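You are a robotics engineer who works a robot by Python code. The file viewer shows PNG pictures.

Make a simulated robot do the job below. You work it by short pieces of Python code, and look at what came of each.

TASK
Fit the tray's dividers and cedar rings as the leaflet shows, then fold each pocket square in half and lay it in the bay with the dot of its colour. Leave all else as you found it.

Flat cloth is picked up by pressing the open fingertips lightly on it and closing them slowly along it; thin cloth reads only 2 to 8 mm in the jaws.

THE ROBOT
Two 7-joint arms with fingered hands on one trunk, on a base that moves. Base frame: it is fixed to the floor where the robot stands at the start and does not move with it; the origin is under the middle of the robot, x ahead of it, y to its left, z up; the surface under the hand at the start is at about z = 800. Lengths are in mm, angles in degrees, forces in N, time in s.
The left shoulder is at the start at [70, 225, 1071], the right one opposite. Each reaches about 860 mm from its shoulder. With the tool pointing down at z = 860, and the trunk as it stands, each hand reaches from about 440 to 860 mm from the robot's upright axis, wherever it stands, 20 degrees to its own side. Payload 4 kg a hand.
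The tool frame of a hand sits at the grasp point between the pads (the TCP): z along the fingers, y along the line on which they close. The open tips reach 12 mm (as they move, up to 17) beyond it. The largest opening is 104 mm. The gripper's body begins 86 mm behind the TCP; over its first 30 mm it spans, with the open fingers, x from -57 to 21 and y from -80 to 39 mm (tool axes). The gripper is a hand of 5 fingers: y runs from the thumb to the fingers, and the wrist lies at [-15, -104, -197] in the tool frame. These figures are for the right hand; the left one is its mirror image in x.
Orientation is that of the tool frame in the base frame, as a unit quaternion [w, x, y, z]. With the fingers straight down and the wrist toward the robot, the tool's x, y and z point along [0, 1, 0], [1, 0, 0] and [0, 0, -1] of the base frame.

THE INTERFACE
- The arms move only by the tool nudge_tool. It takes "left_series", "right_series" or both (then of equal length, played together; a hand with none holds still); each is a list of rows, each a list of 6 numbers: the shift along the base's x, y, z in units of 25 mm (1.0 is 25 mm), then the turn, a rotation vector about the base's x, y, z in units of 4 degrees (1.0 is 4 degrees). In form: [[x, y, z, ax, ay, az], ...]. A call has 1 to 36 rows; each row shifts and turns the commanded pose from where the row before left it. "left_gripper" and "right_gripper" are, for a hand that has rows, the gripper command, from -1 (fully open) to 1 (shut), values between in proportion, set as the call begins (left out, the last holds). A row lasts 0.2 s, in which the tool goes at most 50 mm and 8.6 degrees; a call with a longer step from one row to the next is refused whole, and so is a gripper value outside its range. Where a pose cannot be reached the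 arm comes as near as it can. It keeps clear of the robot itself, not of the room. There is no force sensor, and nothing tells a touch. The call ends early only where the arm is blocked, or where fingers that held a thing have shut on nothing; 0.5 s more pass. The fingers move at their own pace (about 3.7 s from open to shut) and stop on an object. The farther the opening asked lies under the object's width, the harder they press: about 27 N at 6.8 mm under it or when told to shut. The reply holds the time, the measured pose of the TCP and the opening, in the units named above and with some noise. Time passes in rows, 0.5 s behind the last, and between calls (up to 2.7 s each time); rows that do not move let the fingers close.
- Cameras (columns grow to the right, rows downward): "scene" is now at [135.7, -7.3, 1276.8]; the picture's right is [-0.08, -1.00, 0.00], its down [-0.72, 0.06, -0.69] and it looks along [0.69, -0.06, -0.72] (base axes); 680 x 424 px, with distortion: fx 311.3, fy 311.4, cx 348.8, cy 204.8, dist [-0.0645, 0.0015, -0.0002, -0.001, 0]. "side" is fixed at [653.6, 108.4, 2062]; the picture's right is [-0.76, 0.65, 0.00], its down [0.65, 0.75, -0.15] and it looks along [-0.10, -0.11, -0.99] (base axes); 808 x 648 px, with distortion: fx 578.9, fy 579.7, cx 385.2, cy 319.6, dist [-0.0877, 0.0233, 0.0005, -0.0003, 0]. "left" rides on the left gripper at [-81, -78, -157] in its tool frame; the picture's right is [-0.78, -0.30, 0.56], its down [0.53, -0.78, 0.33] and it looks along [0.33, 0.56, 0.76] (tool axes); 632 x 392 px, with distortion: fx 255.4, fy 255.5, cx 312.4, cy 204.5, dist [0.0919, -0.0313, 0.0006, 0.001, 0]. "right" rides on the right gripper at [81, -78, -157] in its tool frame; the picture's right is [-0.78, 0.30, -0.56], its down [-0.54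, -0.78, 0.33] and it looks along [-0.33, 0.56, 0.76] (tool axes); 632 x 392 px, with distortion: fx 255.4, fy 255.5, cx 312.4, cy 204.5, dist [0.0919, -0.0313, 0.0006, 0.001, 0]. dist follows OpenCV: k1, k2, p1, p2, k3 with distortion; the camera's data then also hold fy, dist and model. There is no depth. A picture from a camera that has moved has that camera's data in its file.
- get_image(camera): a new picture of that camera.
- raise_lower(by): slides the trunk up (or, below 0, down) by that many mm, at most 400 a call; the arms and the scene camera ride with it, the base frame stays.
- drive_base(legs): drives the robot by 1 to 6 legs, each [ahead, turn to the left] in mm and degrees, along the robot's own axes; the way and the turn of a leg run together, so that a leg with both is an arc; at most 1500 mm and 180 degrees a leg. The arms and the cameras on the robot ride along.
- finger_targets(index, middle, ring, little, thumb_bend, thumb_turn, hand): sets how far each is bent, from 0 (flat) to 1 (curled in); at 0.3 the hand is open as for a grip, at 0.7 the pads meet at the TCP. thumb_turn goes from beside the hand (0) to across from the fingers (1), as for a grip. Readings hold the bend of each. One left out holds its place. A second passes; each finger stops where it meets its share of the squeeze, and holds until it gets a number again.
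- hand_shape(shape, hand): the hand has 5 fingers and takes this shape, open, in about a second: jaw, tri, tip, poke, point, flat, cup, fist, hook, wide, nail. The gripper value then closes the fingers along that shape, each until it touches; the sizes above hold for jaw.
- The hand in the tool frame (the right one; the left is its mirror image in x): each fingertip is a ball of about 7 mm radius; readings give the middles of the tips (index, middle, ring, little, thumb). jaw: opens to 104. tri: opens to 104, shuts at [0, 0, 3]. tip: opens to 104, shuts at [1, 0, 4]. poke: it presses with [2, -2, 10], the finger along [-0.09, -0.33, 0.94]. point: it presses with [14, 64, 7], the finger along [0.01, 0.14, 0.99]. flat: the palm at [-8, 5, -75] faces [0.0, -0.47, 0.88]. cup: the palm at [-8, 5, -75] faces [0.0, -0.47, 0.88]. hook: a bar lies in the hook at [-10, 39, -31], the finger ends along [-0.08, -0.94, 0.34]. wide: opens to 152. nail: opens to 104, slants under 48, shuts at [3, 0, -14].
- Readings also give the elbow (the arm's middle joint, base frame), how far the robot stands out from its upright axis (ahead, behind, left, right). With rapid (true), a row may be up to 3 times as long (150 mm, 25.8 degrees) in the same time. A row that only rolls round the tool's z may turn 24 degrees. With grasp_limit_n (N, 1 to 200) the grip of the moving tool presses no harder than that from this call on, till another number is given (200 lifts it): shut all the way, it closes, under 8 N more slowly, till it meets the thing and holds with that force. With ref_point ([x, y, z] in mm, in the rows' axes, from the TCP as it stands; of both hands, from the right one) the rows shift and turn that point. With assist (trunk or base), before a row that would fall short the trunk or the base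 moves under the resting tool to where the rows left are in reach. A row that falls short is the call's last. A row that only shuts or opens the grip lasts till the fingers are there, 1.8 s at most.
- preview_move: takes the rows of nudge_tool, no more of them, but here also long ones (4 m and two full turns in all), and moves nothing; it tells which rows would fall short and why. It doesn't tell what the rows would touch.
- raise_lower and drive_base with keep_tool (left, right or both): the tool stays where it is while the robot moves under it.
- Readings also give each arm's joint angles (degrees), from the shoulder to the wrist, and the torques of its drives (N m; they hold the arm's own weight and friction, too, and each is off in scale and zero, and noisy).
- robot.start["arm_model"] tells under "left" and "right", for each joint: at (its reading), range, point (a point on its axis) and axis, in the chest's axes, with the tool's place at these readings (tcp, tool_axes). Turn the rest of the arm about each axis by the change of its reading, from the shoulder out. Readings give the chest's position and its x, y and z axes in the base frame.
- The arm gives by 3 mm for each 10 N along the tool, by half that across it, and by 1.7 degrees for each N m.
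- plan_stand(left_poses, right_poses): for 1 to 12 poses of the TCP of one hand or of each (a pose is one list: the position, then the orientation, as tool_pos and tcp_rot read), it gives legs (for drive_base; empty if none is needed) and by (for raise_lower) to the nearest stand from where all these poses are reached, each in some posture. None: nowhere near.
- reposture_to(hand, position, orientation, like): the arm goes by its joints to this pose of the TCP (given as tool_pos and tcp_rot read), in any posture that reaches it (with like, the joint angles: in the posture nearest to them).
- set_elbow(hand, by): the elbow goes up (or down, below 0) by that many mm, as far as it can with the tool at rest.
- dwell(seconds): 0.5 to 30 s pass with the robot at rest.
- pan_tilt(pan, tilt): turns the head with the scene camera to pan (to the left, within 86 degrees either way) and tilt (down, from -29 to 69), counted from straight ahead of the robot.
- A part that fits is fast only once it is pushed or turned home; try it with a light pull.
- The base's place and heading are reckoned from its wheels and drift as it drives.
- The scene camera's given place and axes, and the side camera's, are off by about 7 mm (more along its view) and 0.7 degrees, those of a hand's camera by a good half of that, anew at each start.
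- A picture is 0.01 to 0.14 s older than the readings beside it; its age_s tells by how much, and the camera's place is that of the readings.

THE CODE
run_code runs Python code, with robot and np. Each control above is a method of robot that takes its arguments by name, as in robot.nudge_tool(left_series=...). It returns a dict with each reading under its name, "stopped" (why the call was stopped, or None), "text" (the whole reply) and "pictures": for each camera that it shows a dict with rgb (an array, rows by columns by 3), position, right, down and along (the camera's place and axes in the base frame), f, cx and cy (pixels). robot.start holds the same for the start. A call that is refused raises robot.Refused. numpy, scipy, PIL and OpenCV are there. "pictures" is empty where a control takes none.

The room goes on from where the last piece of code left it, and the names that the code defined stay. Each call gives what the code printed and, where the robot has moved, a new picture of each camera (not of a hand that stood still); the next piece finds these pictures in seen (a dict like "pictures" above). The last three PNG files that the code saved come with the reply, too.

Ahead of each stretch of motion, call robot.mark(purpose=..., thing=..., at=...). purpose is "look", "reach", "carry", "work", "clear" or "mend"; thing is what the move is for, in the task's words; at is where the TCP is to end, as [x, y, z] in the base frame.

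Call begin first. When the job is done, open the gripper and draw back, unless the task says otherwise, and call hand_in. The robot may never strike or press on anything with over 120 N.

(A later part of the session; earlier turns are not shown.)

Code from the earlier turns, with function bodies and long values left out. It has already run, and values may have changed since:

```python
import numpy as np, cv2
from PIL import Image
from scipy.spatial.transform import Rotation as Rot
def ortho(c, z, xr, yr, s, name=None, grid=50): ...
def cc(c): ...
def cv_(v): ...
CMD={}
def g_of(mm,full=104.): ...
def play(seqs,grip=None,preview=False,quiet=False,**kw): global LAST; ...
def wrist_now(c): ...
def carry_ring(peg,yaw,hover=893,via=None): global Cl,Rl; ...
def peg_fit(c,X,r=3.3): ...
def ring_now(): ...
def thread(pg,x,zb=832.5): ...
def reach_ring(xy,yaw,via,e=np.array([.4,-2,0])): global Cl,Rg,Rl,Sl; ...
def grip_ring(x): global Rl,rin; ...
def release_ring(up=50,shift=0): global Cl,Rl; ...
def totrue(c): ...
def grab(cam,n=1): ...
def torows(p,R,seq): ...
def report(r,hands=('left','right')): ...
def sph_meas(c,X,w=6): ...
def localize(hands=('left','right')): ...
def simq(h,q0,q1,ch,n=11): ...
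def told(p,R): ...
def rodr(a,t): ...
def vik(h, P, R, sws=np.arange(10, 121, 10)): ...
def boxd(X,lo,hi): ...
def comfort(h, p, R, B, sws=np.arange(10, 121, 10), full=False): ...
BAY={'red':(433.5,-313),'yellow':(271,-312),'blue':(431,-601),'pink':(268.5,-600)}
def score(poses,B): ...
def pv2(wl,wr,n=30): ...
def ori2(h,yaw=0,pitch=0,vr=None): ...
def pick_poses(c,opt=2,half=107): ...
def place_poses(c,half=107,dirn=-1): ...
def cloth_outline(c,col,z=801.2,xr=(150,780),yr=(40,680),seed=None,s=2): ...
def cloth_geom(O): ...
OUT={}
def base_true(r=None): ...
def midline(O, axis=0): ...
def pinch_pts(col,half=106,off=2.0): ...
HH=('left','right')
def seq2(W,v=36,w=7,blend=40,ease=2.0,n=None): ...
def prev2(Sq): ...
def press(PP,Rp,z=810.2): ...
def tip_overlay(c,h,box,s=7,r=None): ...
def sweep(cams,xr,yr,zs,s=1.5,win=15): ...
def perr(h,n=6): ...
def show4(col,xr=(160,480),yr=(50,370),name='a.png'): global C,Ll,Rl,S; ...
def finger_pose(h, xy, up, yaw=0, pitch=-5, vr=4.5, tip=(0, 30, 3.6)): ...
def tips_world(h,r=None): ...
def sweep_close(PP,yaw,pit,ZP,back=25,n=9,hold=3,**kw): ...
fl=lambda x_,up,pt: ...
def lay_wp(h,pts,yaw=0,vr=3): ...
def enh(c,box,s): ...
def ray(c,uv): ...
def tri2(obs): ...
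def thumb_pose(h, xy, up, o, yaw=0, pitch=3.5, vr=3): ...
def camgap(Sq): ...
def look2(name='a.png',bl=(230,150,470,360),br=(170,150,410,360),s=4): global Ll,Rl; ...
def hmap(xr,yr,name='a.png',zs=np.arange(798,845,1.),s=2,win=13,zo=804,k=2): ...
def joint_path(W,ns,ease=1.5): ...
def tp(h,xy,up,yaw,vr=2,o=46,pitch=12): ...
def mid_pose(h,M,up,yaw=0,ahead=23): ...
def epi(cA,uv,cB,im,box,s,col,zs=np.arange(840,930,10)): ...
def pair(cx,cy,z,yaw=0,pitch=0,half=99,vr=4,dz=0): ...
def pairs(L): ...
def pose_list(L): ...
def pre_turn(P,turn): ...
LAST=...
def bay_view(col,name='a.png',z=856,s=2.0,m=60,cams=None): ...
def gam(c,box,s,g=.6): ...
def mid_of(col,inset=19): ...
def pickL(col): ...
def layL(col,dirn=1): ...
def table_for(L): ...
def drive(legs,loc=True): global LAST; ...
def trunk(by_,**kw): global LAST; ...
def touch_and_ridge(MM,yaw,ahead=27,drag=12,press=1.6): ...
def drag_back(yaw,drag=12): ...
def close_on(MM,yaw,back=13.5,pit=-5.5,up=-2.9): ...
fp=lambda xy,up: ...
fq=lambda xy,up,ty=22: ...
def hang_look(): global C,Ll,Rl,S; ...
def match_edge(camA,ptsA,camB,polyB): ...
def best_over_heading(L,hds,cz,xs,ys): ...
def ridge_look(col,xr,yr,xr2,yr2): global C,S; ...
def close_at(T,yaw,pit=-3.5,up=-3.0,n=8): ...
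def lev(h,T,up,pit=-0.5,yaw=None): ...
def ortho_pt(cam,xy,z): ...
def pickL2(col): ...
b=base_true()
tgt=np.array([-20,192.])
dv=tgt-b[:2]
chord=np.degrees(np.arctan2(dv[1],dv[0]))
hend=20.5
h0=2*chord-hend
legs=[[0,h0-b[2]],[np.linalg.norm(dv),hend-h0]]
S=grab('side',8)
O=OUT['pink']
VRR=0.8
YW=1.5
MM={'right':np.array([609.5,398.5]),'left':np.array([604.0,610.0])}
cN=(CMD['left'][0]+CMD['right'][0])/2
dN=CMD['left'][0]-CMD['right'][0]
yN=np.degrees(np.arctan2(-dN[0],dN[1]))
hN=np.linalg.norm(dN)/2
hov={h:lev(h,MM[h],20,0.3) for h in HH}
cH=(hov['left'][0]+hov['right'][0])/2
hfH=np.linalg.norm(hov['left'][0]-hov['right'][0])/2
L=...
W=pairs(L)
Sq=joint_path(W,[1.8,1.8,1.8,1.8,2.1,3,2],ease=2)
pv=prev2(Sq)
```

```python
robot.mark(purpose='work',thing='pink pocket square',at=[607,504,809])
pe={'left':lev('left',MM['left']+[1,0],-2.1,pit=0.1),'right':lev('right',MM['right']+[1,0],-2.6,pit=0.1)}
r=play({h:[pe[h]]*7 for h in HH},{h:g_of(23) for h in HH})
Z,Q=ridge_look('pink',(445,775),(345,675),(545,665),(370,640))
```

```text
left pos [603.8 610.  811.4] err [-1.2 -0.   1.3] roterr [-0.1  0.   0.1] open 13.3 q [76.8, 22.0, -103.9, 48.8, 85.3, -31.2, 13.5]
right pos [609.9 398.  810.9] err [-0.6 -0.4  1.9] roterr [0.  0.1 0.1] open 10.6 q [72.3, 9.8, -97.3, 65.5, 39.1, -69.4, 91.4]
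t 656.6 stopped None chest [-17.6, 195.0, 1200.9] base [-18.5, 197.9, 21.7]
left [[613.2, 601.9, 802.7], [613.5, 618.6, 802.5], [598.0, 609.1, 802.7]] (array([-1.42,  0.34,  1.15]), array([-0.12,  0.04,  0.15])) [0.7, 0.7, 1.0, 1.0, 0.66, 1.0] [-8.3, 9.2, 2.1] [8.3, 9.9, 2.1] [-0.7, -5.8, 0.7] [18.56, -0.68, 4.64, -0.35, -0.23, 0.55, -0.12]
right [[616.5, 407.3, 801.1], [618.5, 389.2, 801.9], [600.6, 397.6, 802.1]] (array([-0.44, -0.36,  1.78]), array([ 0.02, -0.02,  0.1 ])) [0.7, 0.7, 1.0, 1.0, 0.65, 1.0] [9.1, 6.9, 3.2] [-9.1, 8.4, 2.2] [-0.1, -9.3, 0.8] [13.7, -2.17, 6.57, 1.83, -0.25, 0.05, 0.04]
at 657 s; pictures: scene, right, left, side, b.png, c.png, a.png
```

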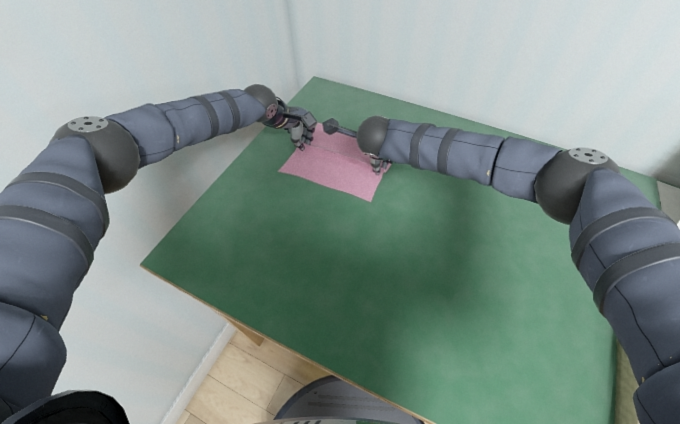

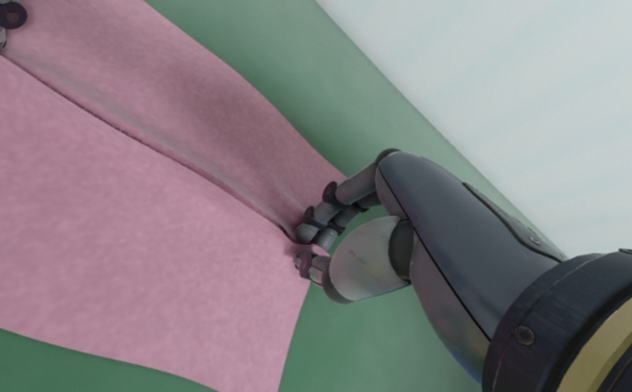

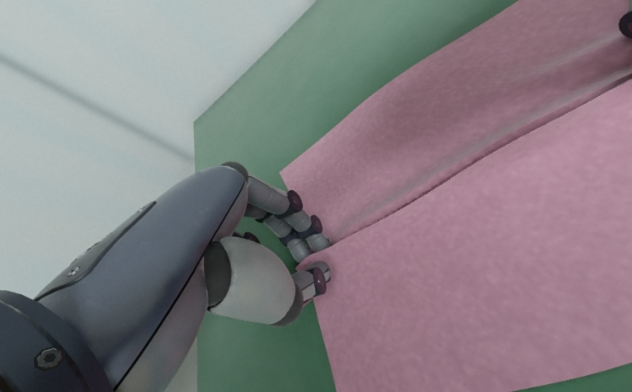

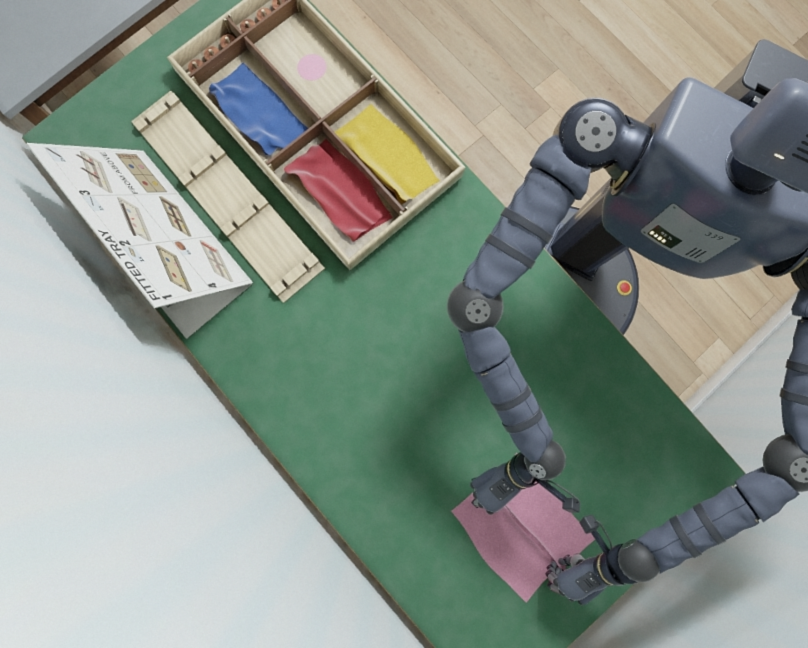

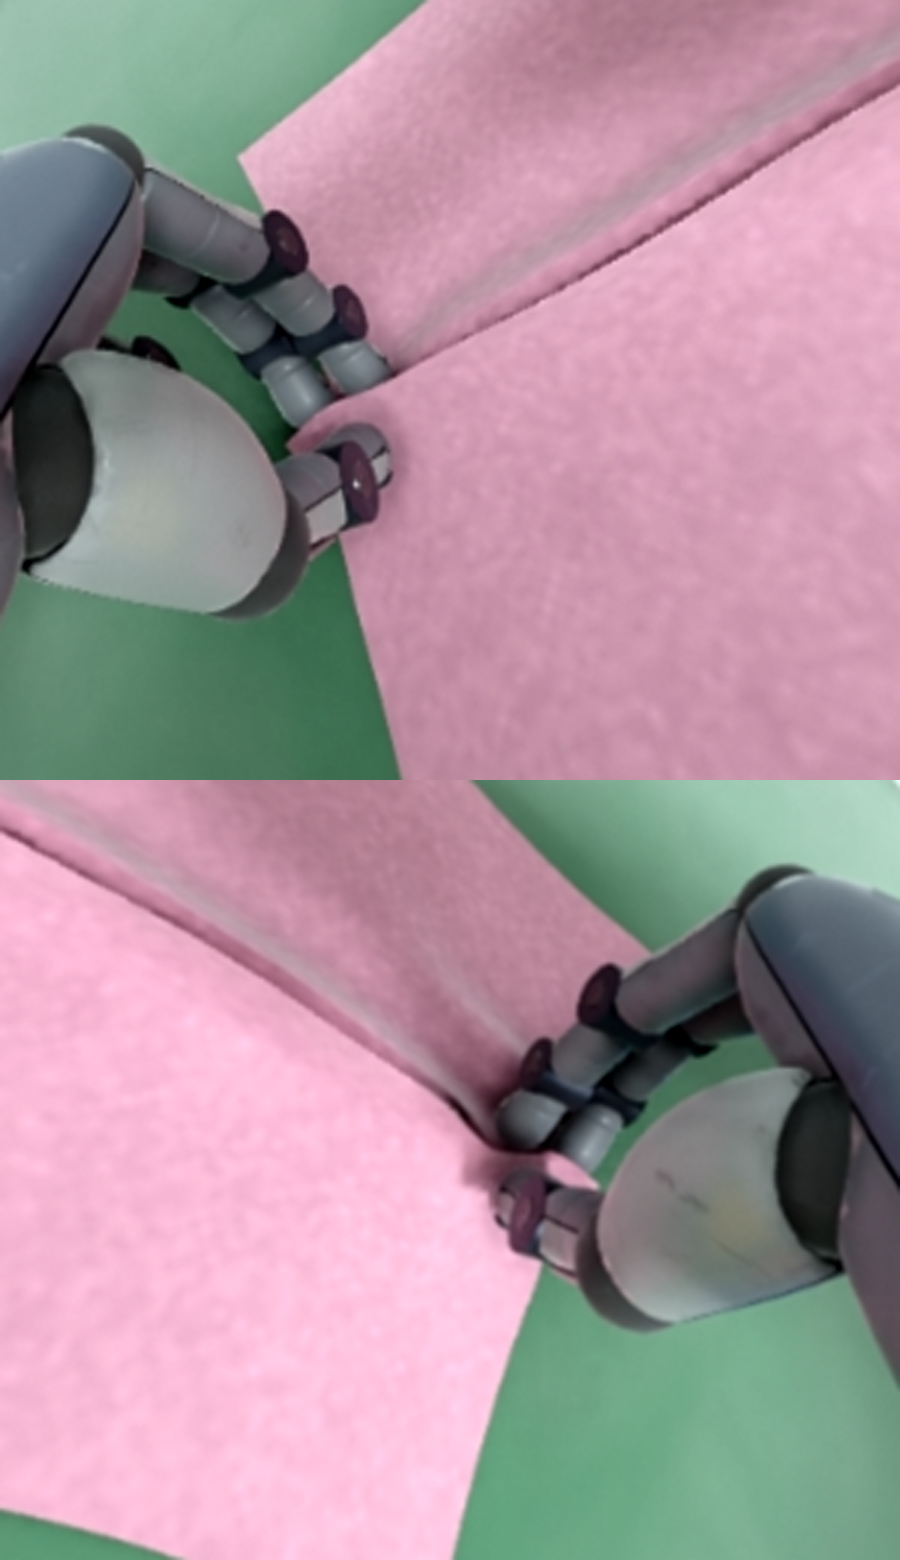

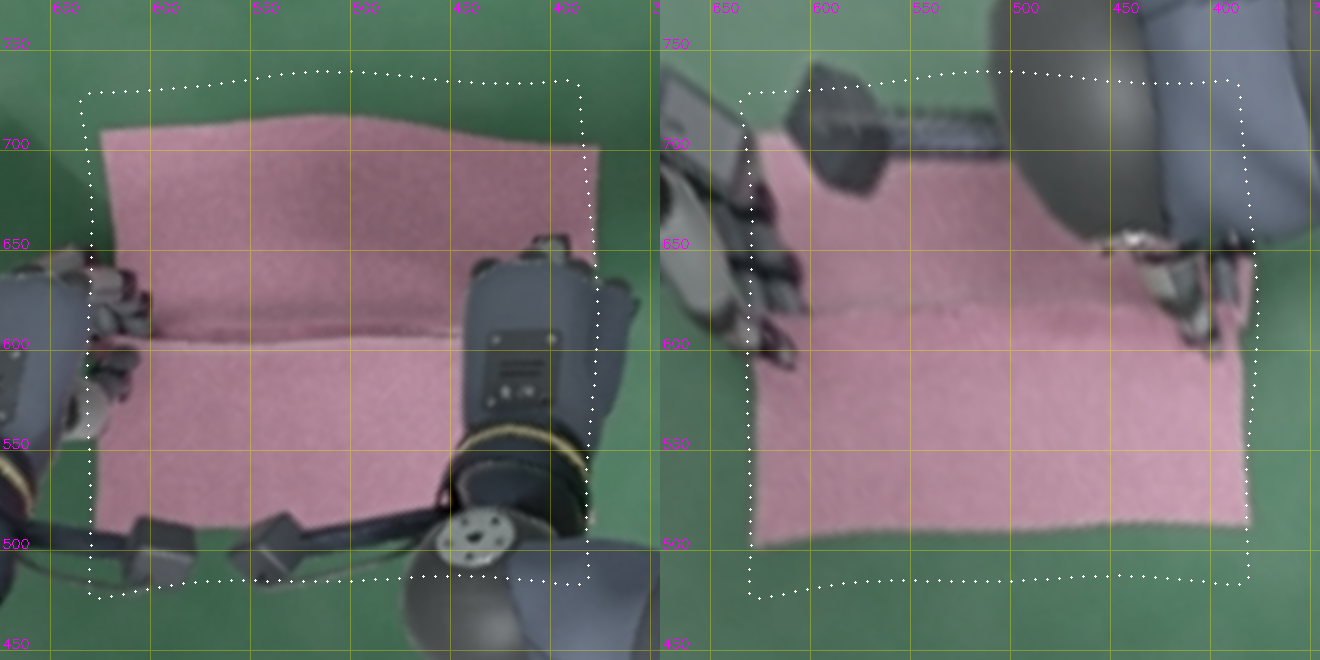

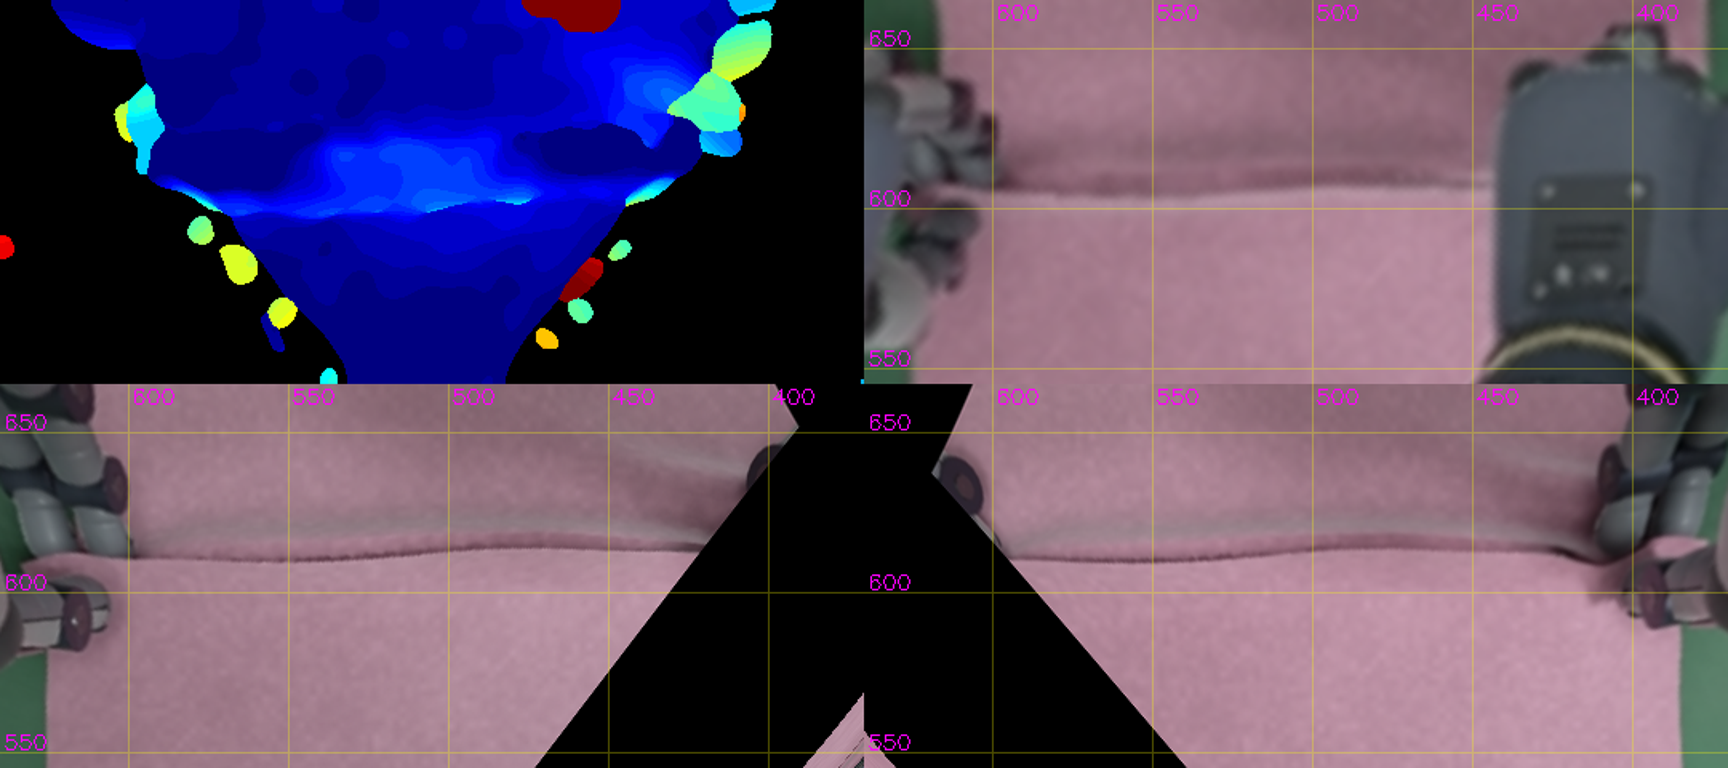

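```python
robot.mark(purpose='reach',thing='pink pocket square',at=[607,504,810])
pe={'left':lev('left',MM['left']+[1,0],-1.8,pit=0.0),'right':lev('right',MM['right']+[1,0],-1.7,pit=0.0)}
r=play({h:[pe[h]]*4 for h in HH},{h:1 for h in HH})
Ll=grab('left',3); Rl=grab('right',3); S=grab('side',2); C=grab('scene',2)
for h in HH: print(h,tips_world(h),LAST[h+'_fingertips'])
Image.fromarray(np.hstack([gam(Ll,(270,200,370,310),8,.8),gam(Rl,(260,190,360,300),8,.8)])).save('a.png')
Image.fromarray(np.hstack([ortho(cc(c),801.2,(445,775),(345,675),2.0) for c in (S,C)])).save('c.png')
```

```text
left pos [603.3 609.8 812.2] err [-1.7 -0.2  1.7] roterr [-0.2  0.   0.1] open 2.1 q [76.8, 22.0, -103.9, 48.9, 85.4, -31.2, 13.5]
right pos [609.  399.1 812.1] err [-1.5  0.7  2.1] roterr [0.1 0.1 0.2] open 0.2 q [72.4, 9.8, -97.2, 65.6, 39.1, -69.5, 91.3]
t 658.1 stopped None chest [-18.3, 195.2, 1201.0] base [-18.6, 197.9, 21.7]
left [[609.4, 599.8, 802.9], [606.8, 617.2, 804.8], [598.3, 607.9, 804.1]] [[-10.1, 5.8, 2.8], [7.3, 3.7, 0.6], [25.1, -4.4, -64.3], [36.9, -4.5, -70.3], [-1.8, -5.1, 0.1]]
right [[613.0, 405.9, 801.0], [613.1, 390.5, 803.5], [602.2, 398.1, 803.2]] [[6.6, 4.2, 4.5], [-8.7, 3.9, 1.8], [-25.6, -4.2, -64.9], [-37.3, -5.3, -71.2], [-0.8, -6.8, 0.9]]
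at 659 s; pictures: scene, right, left, side, a.png, c.png
```

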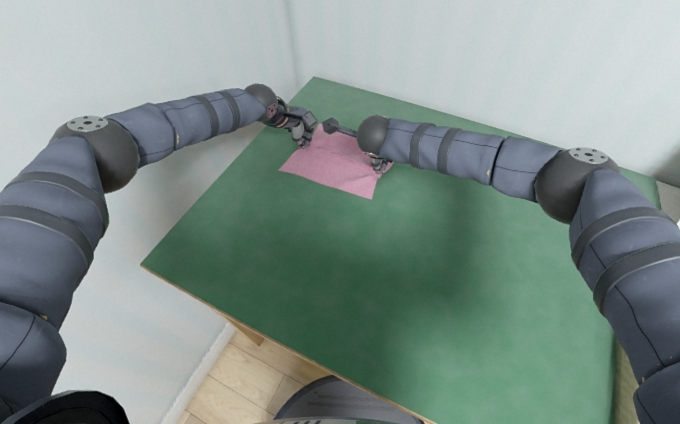

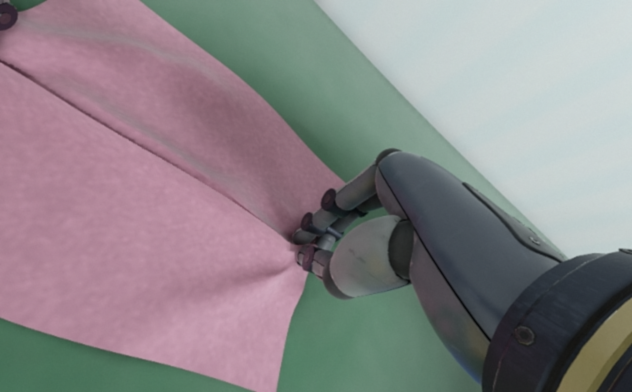

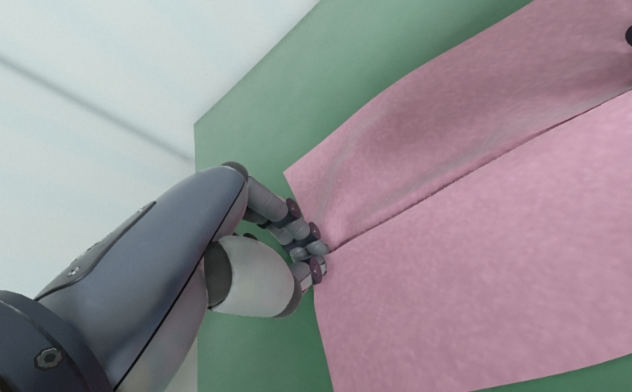

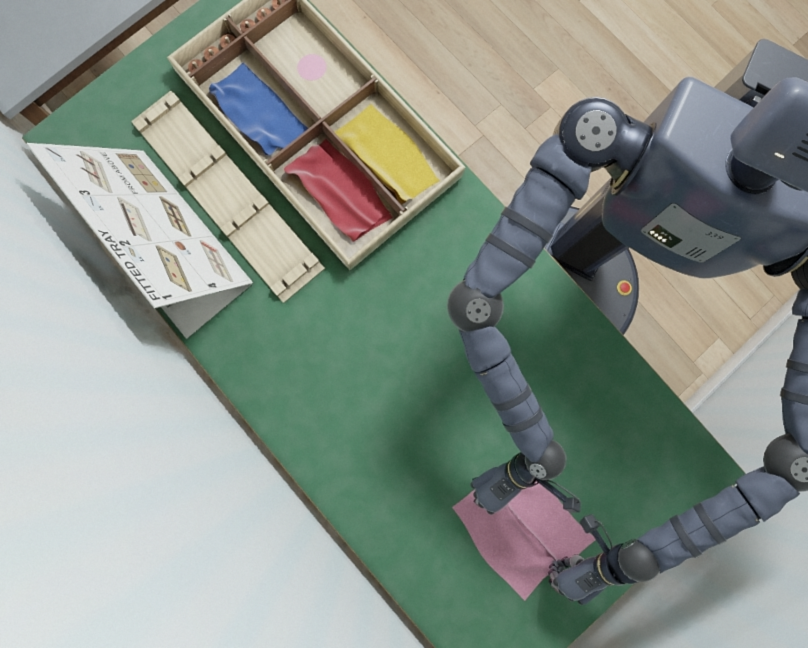

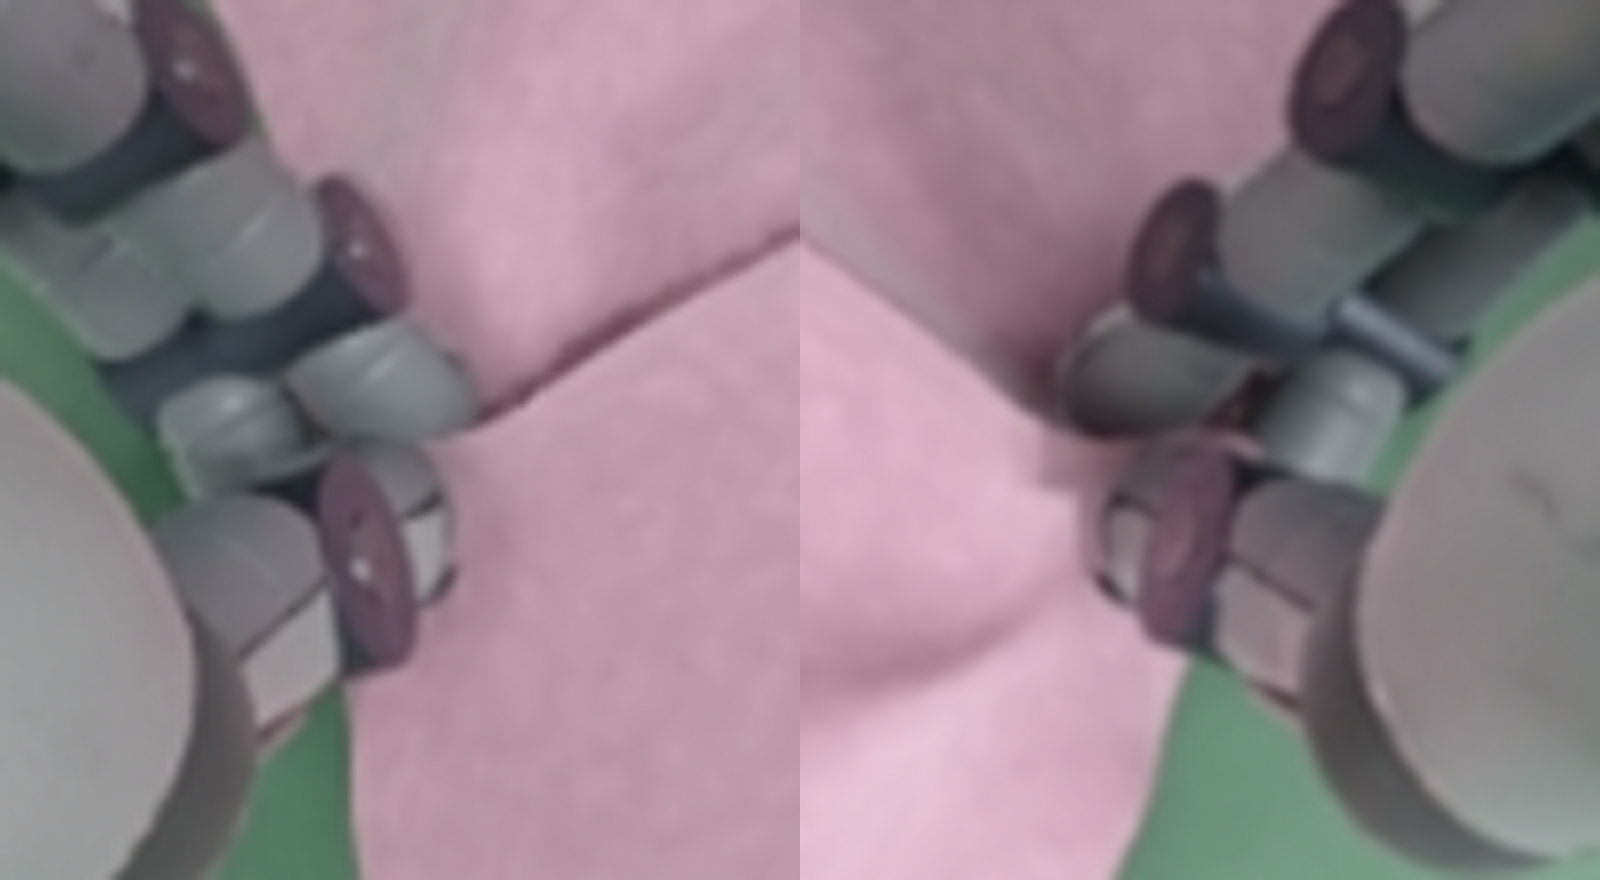

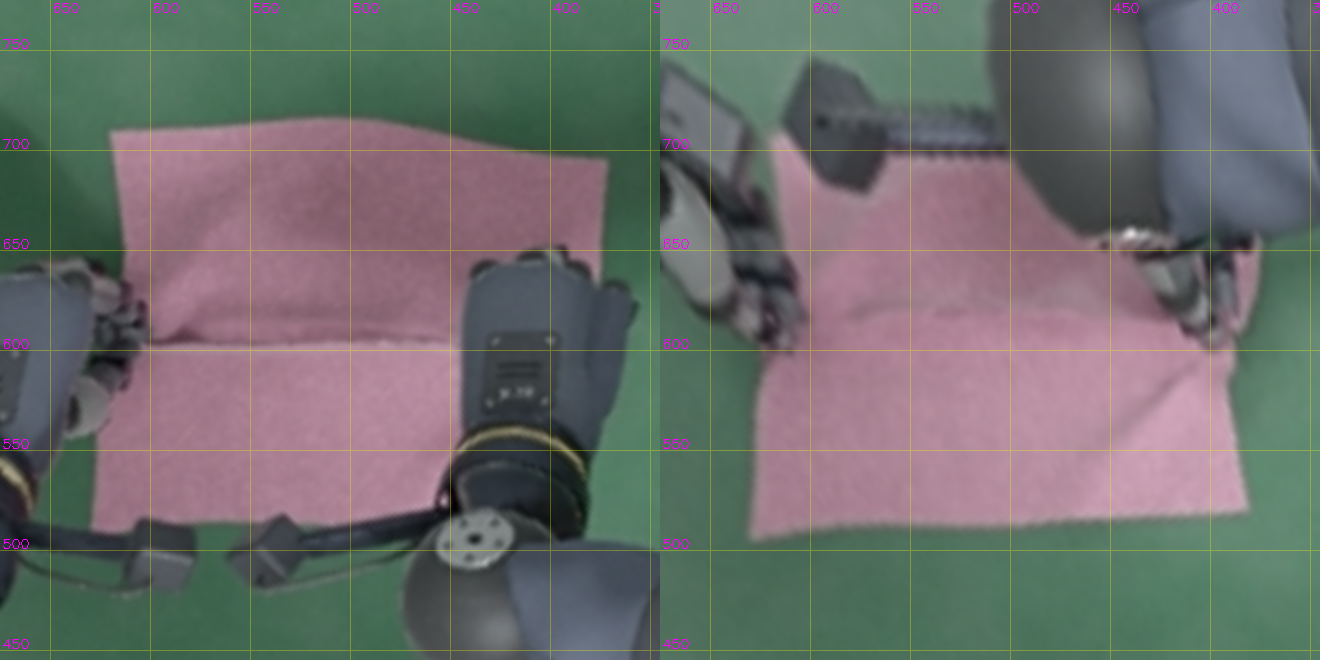

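```python
cP=(CMD['left'][0]+CMD['right'][0])/2
HF=100.5; VRc=3
robot.mark(purpose='carry',thing='pink pocket square',at=[590,495,975])
W=pairs([pair(cP[0],cP[1],824,1.5,0,103,1.5),pair(cP[0]-3,cP[1],880,1.5,3,HF,3),pair(cP[0]-15,cP[1]-10,975,3,8,HF,3)])
Sq=joint_path(W,[2,4,5],ease=2); print(camgap(Sq),prev2(Sq))
r=play(Sq)
print({h:tips_world(h) for h in HH})
```

```text
[19, 18, 17, 18, 19, 20, 21, 21, 21, 21, 21, 21, 21] (13, 'every row is in reach')
left pos [586.6 595.3 975.9] err [-0.9  0.7  0.9] roterr [ 0.  -0.  -0.2] open 0.0 q [94.5, 35.8, -105.7, 77.5, 74.5, -36.7, 35.4]
right pos [596.9 394.3 975.6] err [-1.1  0.5  0.6] roterr [-0.1 -0.1 -0. ] open 0.0 q [86.2, 17.3, -92.8, 87.7, 41.2, -84.0, 94.0]
t 661.7 stopped None chest [-17.3, 195.4, 1200.5] base [-18.5, 197.9, 21.7]
{'left': [[592.1, 586.3, 967.2], [587.6, 604.0, 967.2], [583.1, 594.2, 965.9]], 'right': [[599.5, 403.5, 965.5], [600.9, 384.9, 966.0], [590.0, 395.1, 964.4]]}
at 662 s; pictures: scene, right, left, side
```

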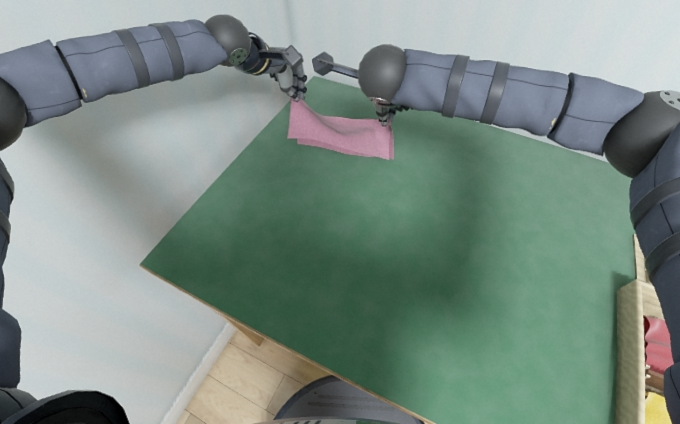

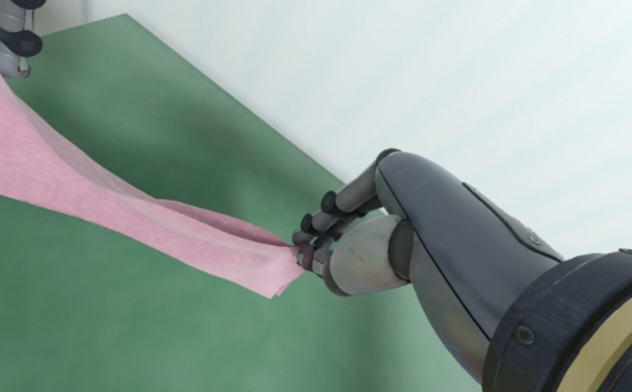

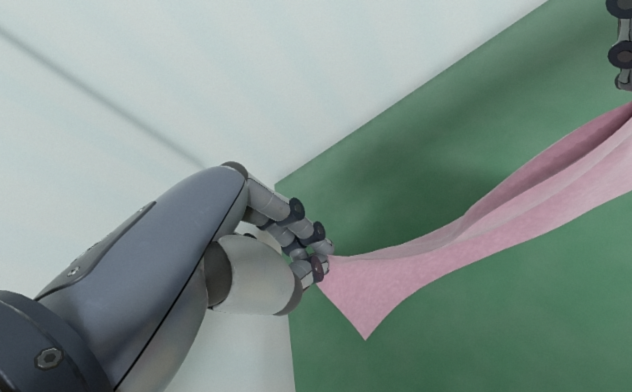

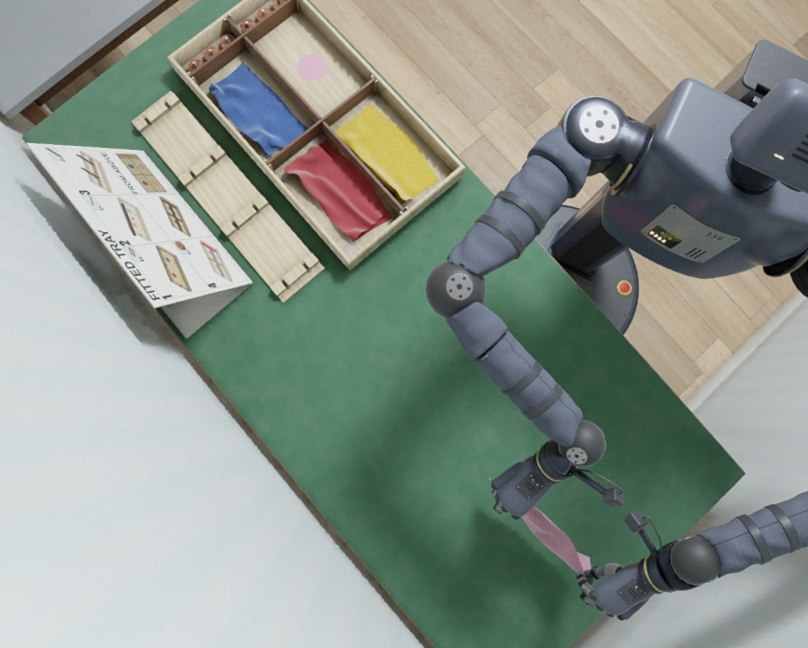

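```python
s_=seen
Image.fromarray(np.vstack([np.hstack([gam(s_['left'],(270,200,400,350),6,.8),gam(s_['right'],(240,190,370,340),6,.8)]),np.pad(gam(s_['scene'],(275,75,410,170),10,.8),((0,0),(0,1560-1350),(0,0)))])).save('a.png')
Image.fromarray(np.hstack([gam(s_['right'],(0,20,100,140),8,.8),gam(s_['side'],(510,490,630,610),8,.8)])).save('b.png')
print(LAST['left_fingertips'],LAST['right_fingertips'])
```

```text
[[-9.1, 4.8, 3.2], [8.8, 1.2, 1.7], [25.1, -4.4, -64.3], [38.0, -4.9, -70.2], [-0.8, -3.8, 1.5]] [[8.8, 2.6, 4.3], [-9.8, 3.1, 2.9], [-25.6, -4.2, -64.9], [-37.3, -5.3, -71.2], [1.0, -7.2, 2.3]]
at 662 s; pictures: a.png, b.png
```

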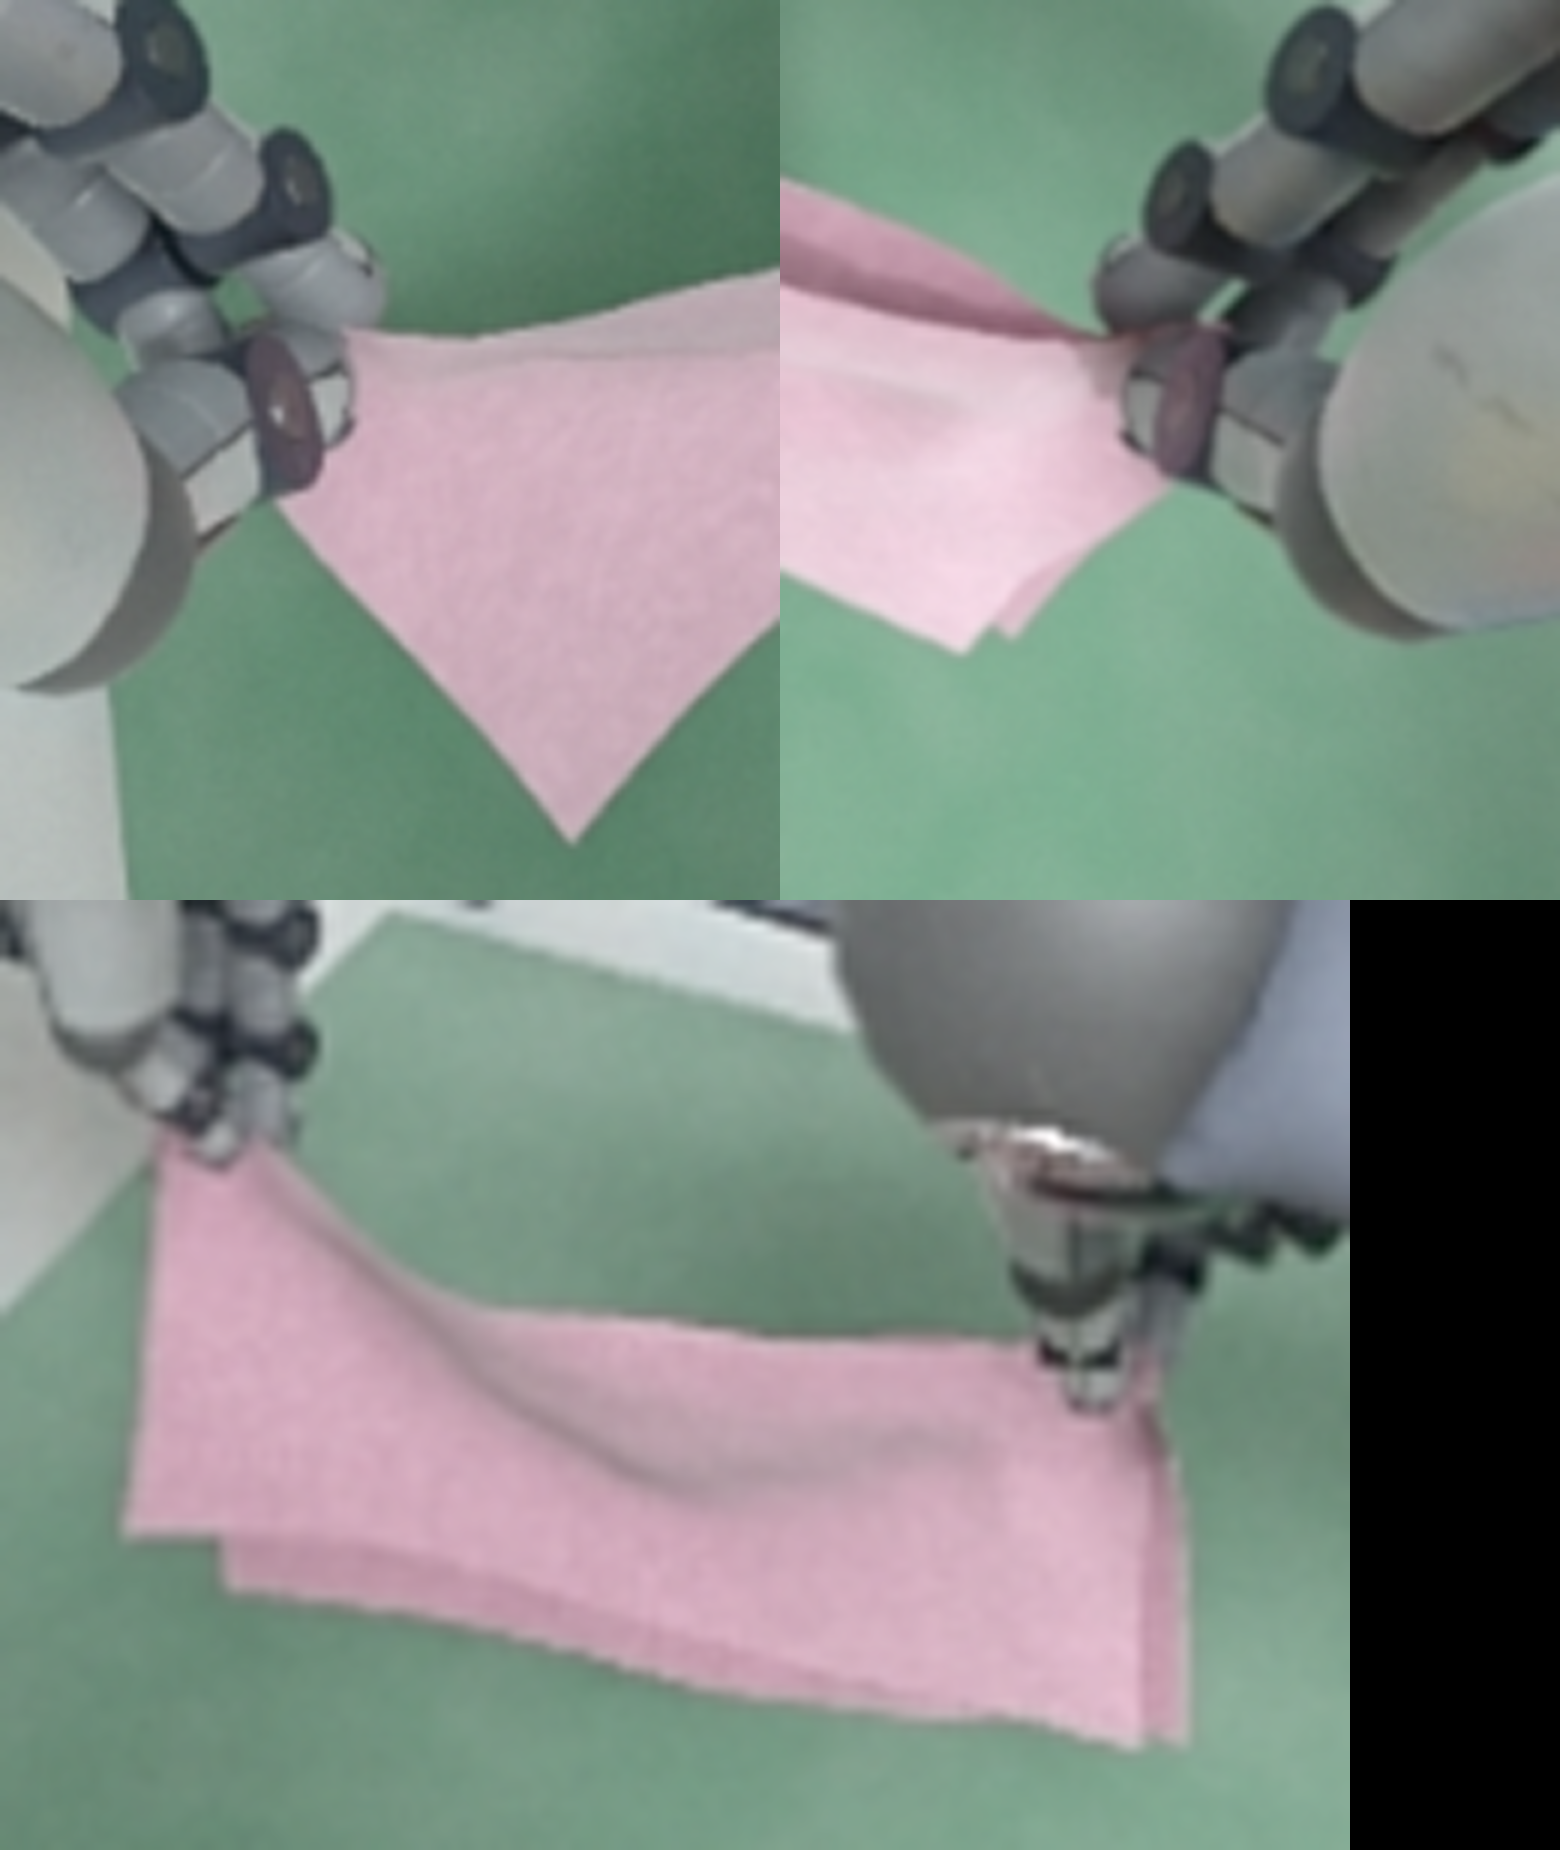

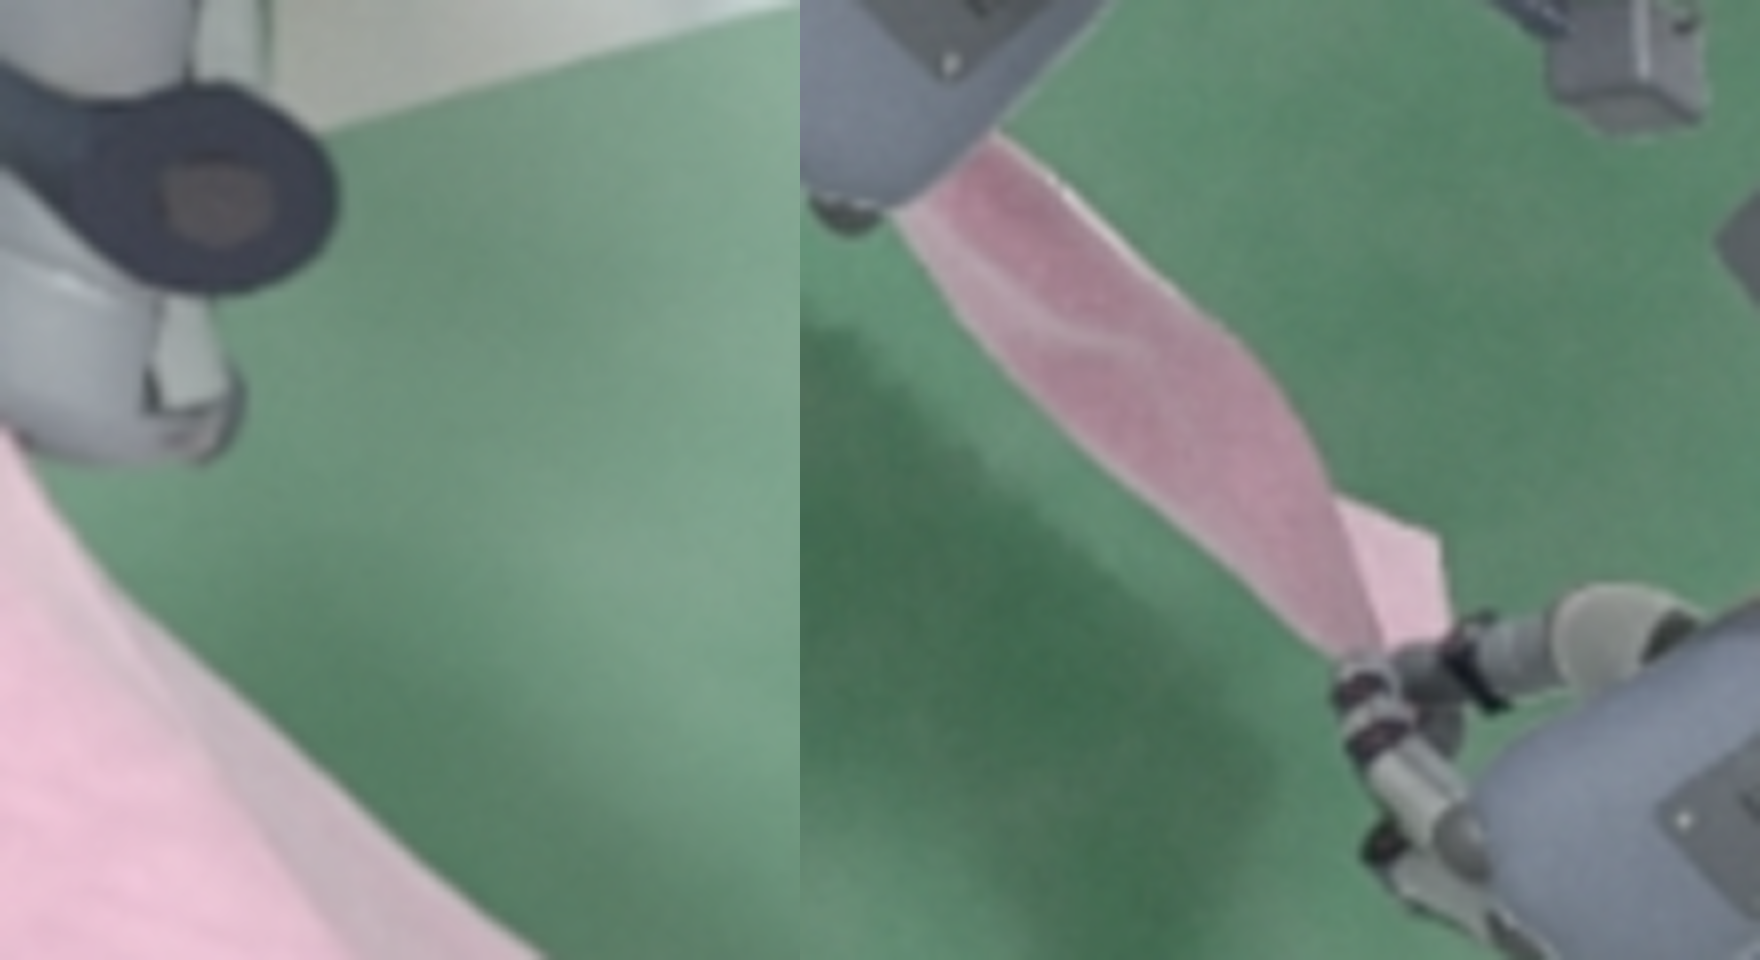

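```python
C,Ll,Rl,S=[totrue(s_[k]) for k in ('scene','left','right','side')] if 'cam' in s_['scene'] else [None]*4
```

```text
at 662 s; pictures: none, as the robot has not moved
```

```python
def from_seen():
    return [totrue(dict(seen[k],cam=k)) for k in ('scene','left','right','side')]
C,Ll,Rl,S=from_seen()
print('near left',tri2([(C,(287.5,138.7)),(Ll,(365.5,341)),(S,(510+640/8,490+540/8))]))
print('near right',tri2([(C,(389.2,160)),(Rl,(240+183/6,190+655/6))]))
print('far right',tri2([(C,(393.8,159.5)),(Rl,(240+233/6,190+640/6))]))
c=cc(C); d_=ray(c,(297.8,144))
for x_ in (560,575,590,605): print('far left if x=',x_,(c['position']+d_*(x_-c['position'][0])/d_[0]).round(0))
for uv in ((324,115.5),(350,119)):
    d_=ray(c,uv); print('fold',(c['position']+d_*(600-c['position'][0])/d_[0]).round(0))
```

```text
near left (array([550.9, 617.4, 872.7]), [1.5, 0.5, 1.6])
near right (array([589.8, 370.4, 870.9]), [0.1, 0.1])
far right (array([597.1, 361.9, 869.2]), [0.3, 0.3])
far left if x= 560 [560. 595. 856.]
far left if x= 575 [575. 607. 838.]
far left if x= 590 [590. 618. 821.]
far left if x= 605 [605. 630. 803.]
fold [600. 538. 932.]
fold [600. 473. 944.]
at 662 s; pictures: none, as the robot has not moved
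```

```python
bx,by=BAY['pink']; xw=bx-78.5; b=base_true(); ST=np.array([-195,-178,-41.0]); HF=101.5
def rel_pose(P,ST):
    b=base_true(); Rz=Rot.from_euler('z',b[2]-ST[2],degrees=True)
    return {h:(np.r_[b[:2],0]+Rz.apply(P[h][0]-np.r_[ST[:2],0]),Rz*P[h][1]) for h in HH}
Pp=rel_pose(pair(xw-66,by,1030,-10,9,HF,VRc),ST); print({h:Pp[h][0].round(0) for h in HH})
c0=(CMD['left'][0]+CMD['right'][0])/2; c1=(Pp['left'][0]+Pp['right'][0])/2; y1=-10+b[2]-ST[2]
L=[pair(*(c0+(c1-c0)*t)[:2],975+55*t,3+(y1-3)*t,8+t,100.5+t,VRc) for t in np.arange(1,9)/8]
Sq=joint_path(pairs(L),[1.3]*8,ease=3); print(camgap(Sq),len(Sq['left']))
print([round(np.linalg.norm(a[0]-b_[0]),1) for a,b_ in zip(Sq['left'],Sq['right'])])
B=np.array([[b[0],b[1],b[2],1200]]); print([score(pose_list([p]),B).round(0)[0] for p in L]); print(prev2(Sq))
dv=ST[:2]-b[:2]; chord=np.degrees(np.arctan2(dv[1],dv[0])); legs=[[0,chord-b[2]],[np.linalg.norm(dv),0],[0,ST[2]-chord]]; print(legs)
```

```text
{'left': array([ 424.,  346., 1030.]), 'right': array([ 585.,  222., 1030.])}
[21, 20, 21, 21, 21, 21, 21, 22, 22, 22, 22, 22, 22, 23] 14
[200.9, 200.8, 201.0, 201.2, 201.3, 201.6, 201.8, 201.9, 202.1, 202.3, 202.5, 202.6, 202.8, 203.0]
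[40.0, 44.0, 40.0, 36.0, 32.0, 31.0, 25.0, 18.0]
(14, 'every row is in reach')
[[0, -136.93843319957938], [413.81811342208437, 0], [0, 74.43952816037462]]
at 662 s; pictures: scene, side
```

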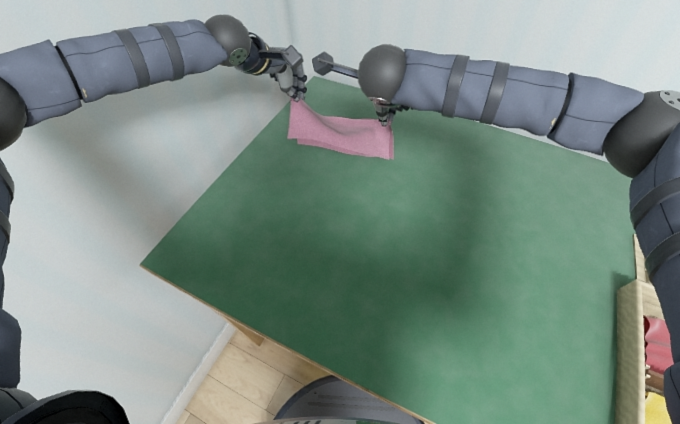

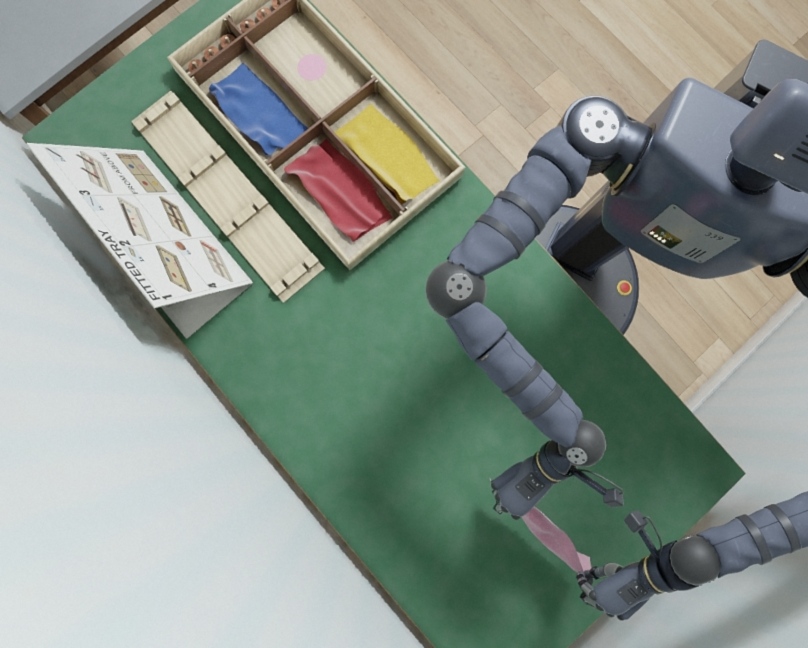

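```python
robot.mark(purpose='carry',thing='pink pocket square',at=[xw-66,by,1030])
r=play(Sq); print(LAST['left_fingertips'],LAST['left_elbow'])
```

```text
left pos [ 422.9  346.2 1030.4] err [-1.   0.6  0.4] roterr [-0.2  0.2 -0.1] open 0.0 q [108.9, 3.8, -104.5, 111.3, 69.6, -102.8, 136.5]
right pos [ 583.2  222.  1030.5] err [-1.7 -0.   0.5] roterr [-0.  -0.2 -0.2] open 0.0 q [92.6, 60.9, -91.9, 110.0, 76.2, -45.8, 25.2]
t 665.8 stopped None chest [-17.3, 195.4, 1200.3] base [-18.6, 197.9, 21.7]
[[-9.0, 5.5, 3.9], [8.9, 0.3, 1.3], [25.1, -4.4, -64.3], [38.0, -4.9, -70.2], [-1.5, -2.6, 0.8]] [256.0, 548.0, 1303.0]
at 666 s; pictures: scene, right, left, side
```

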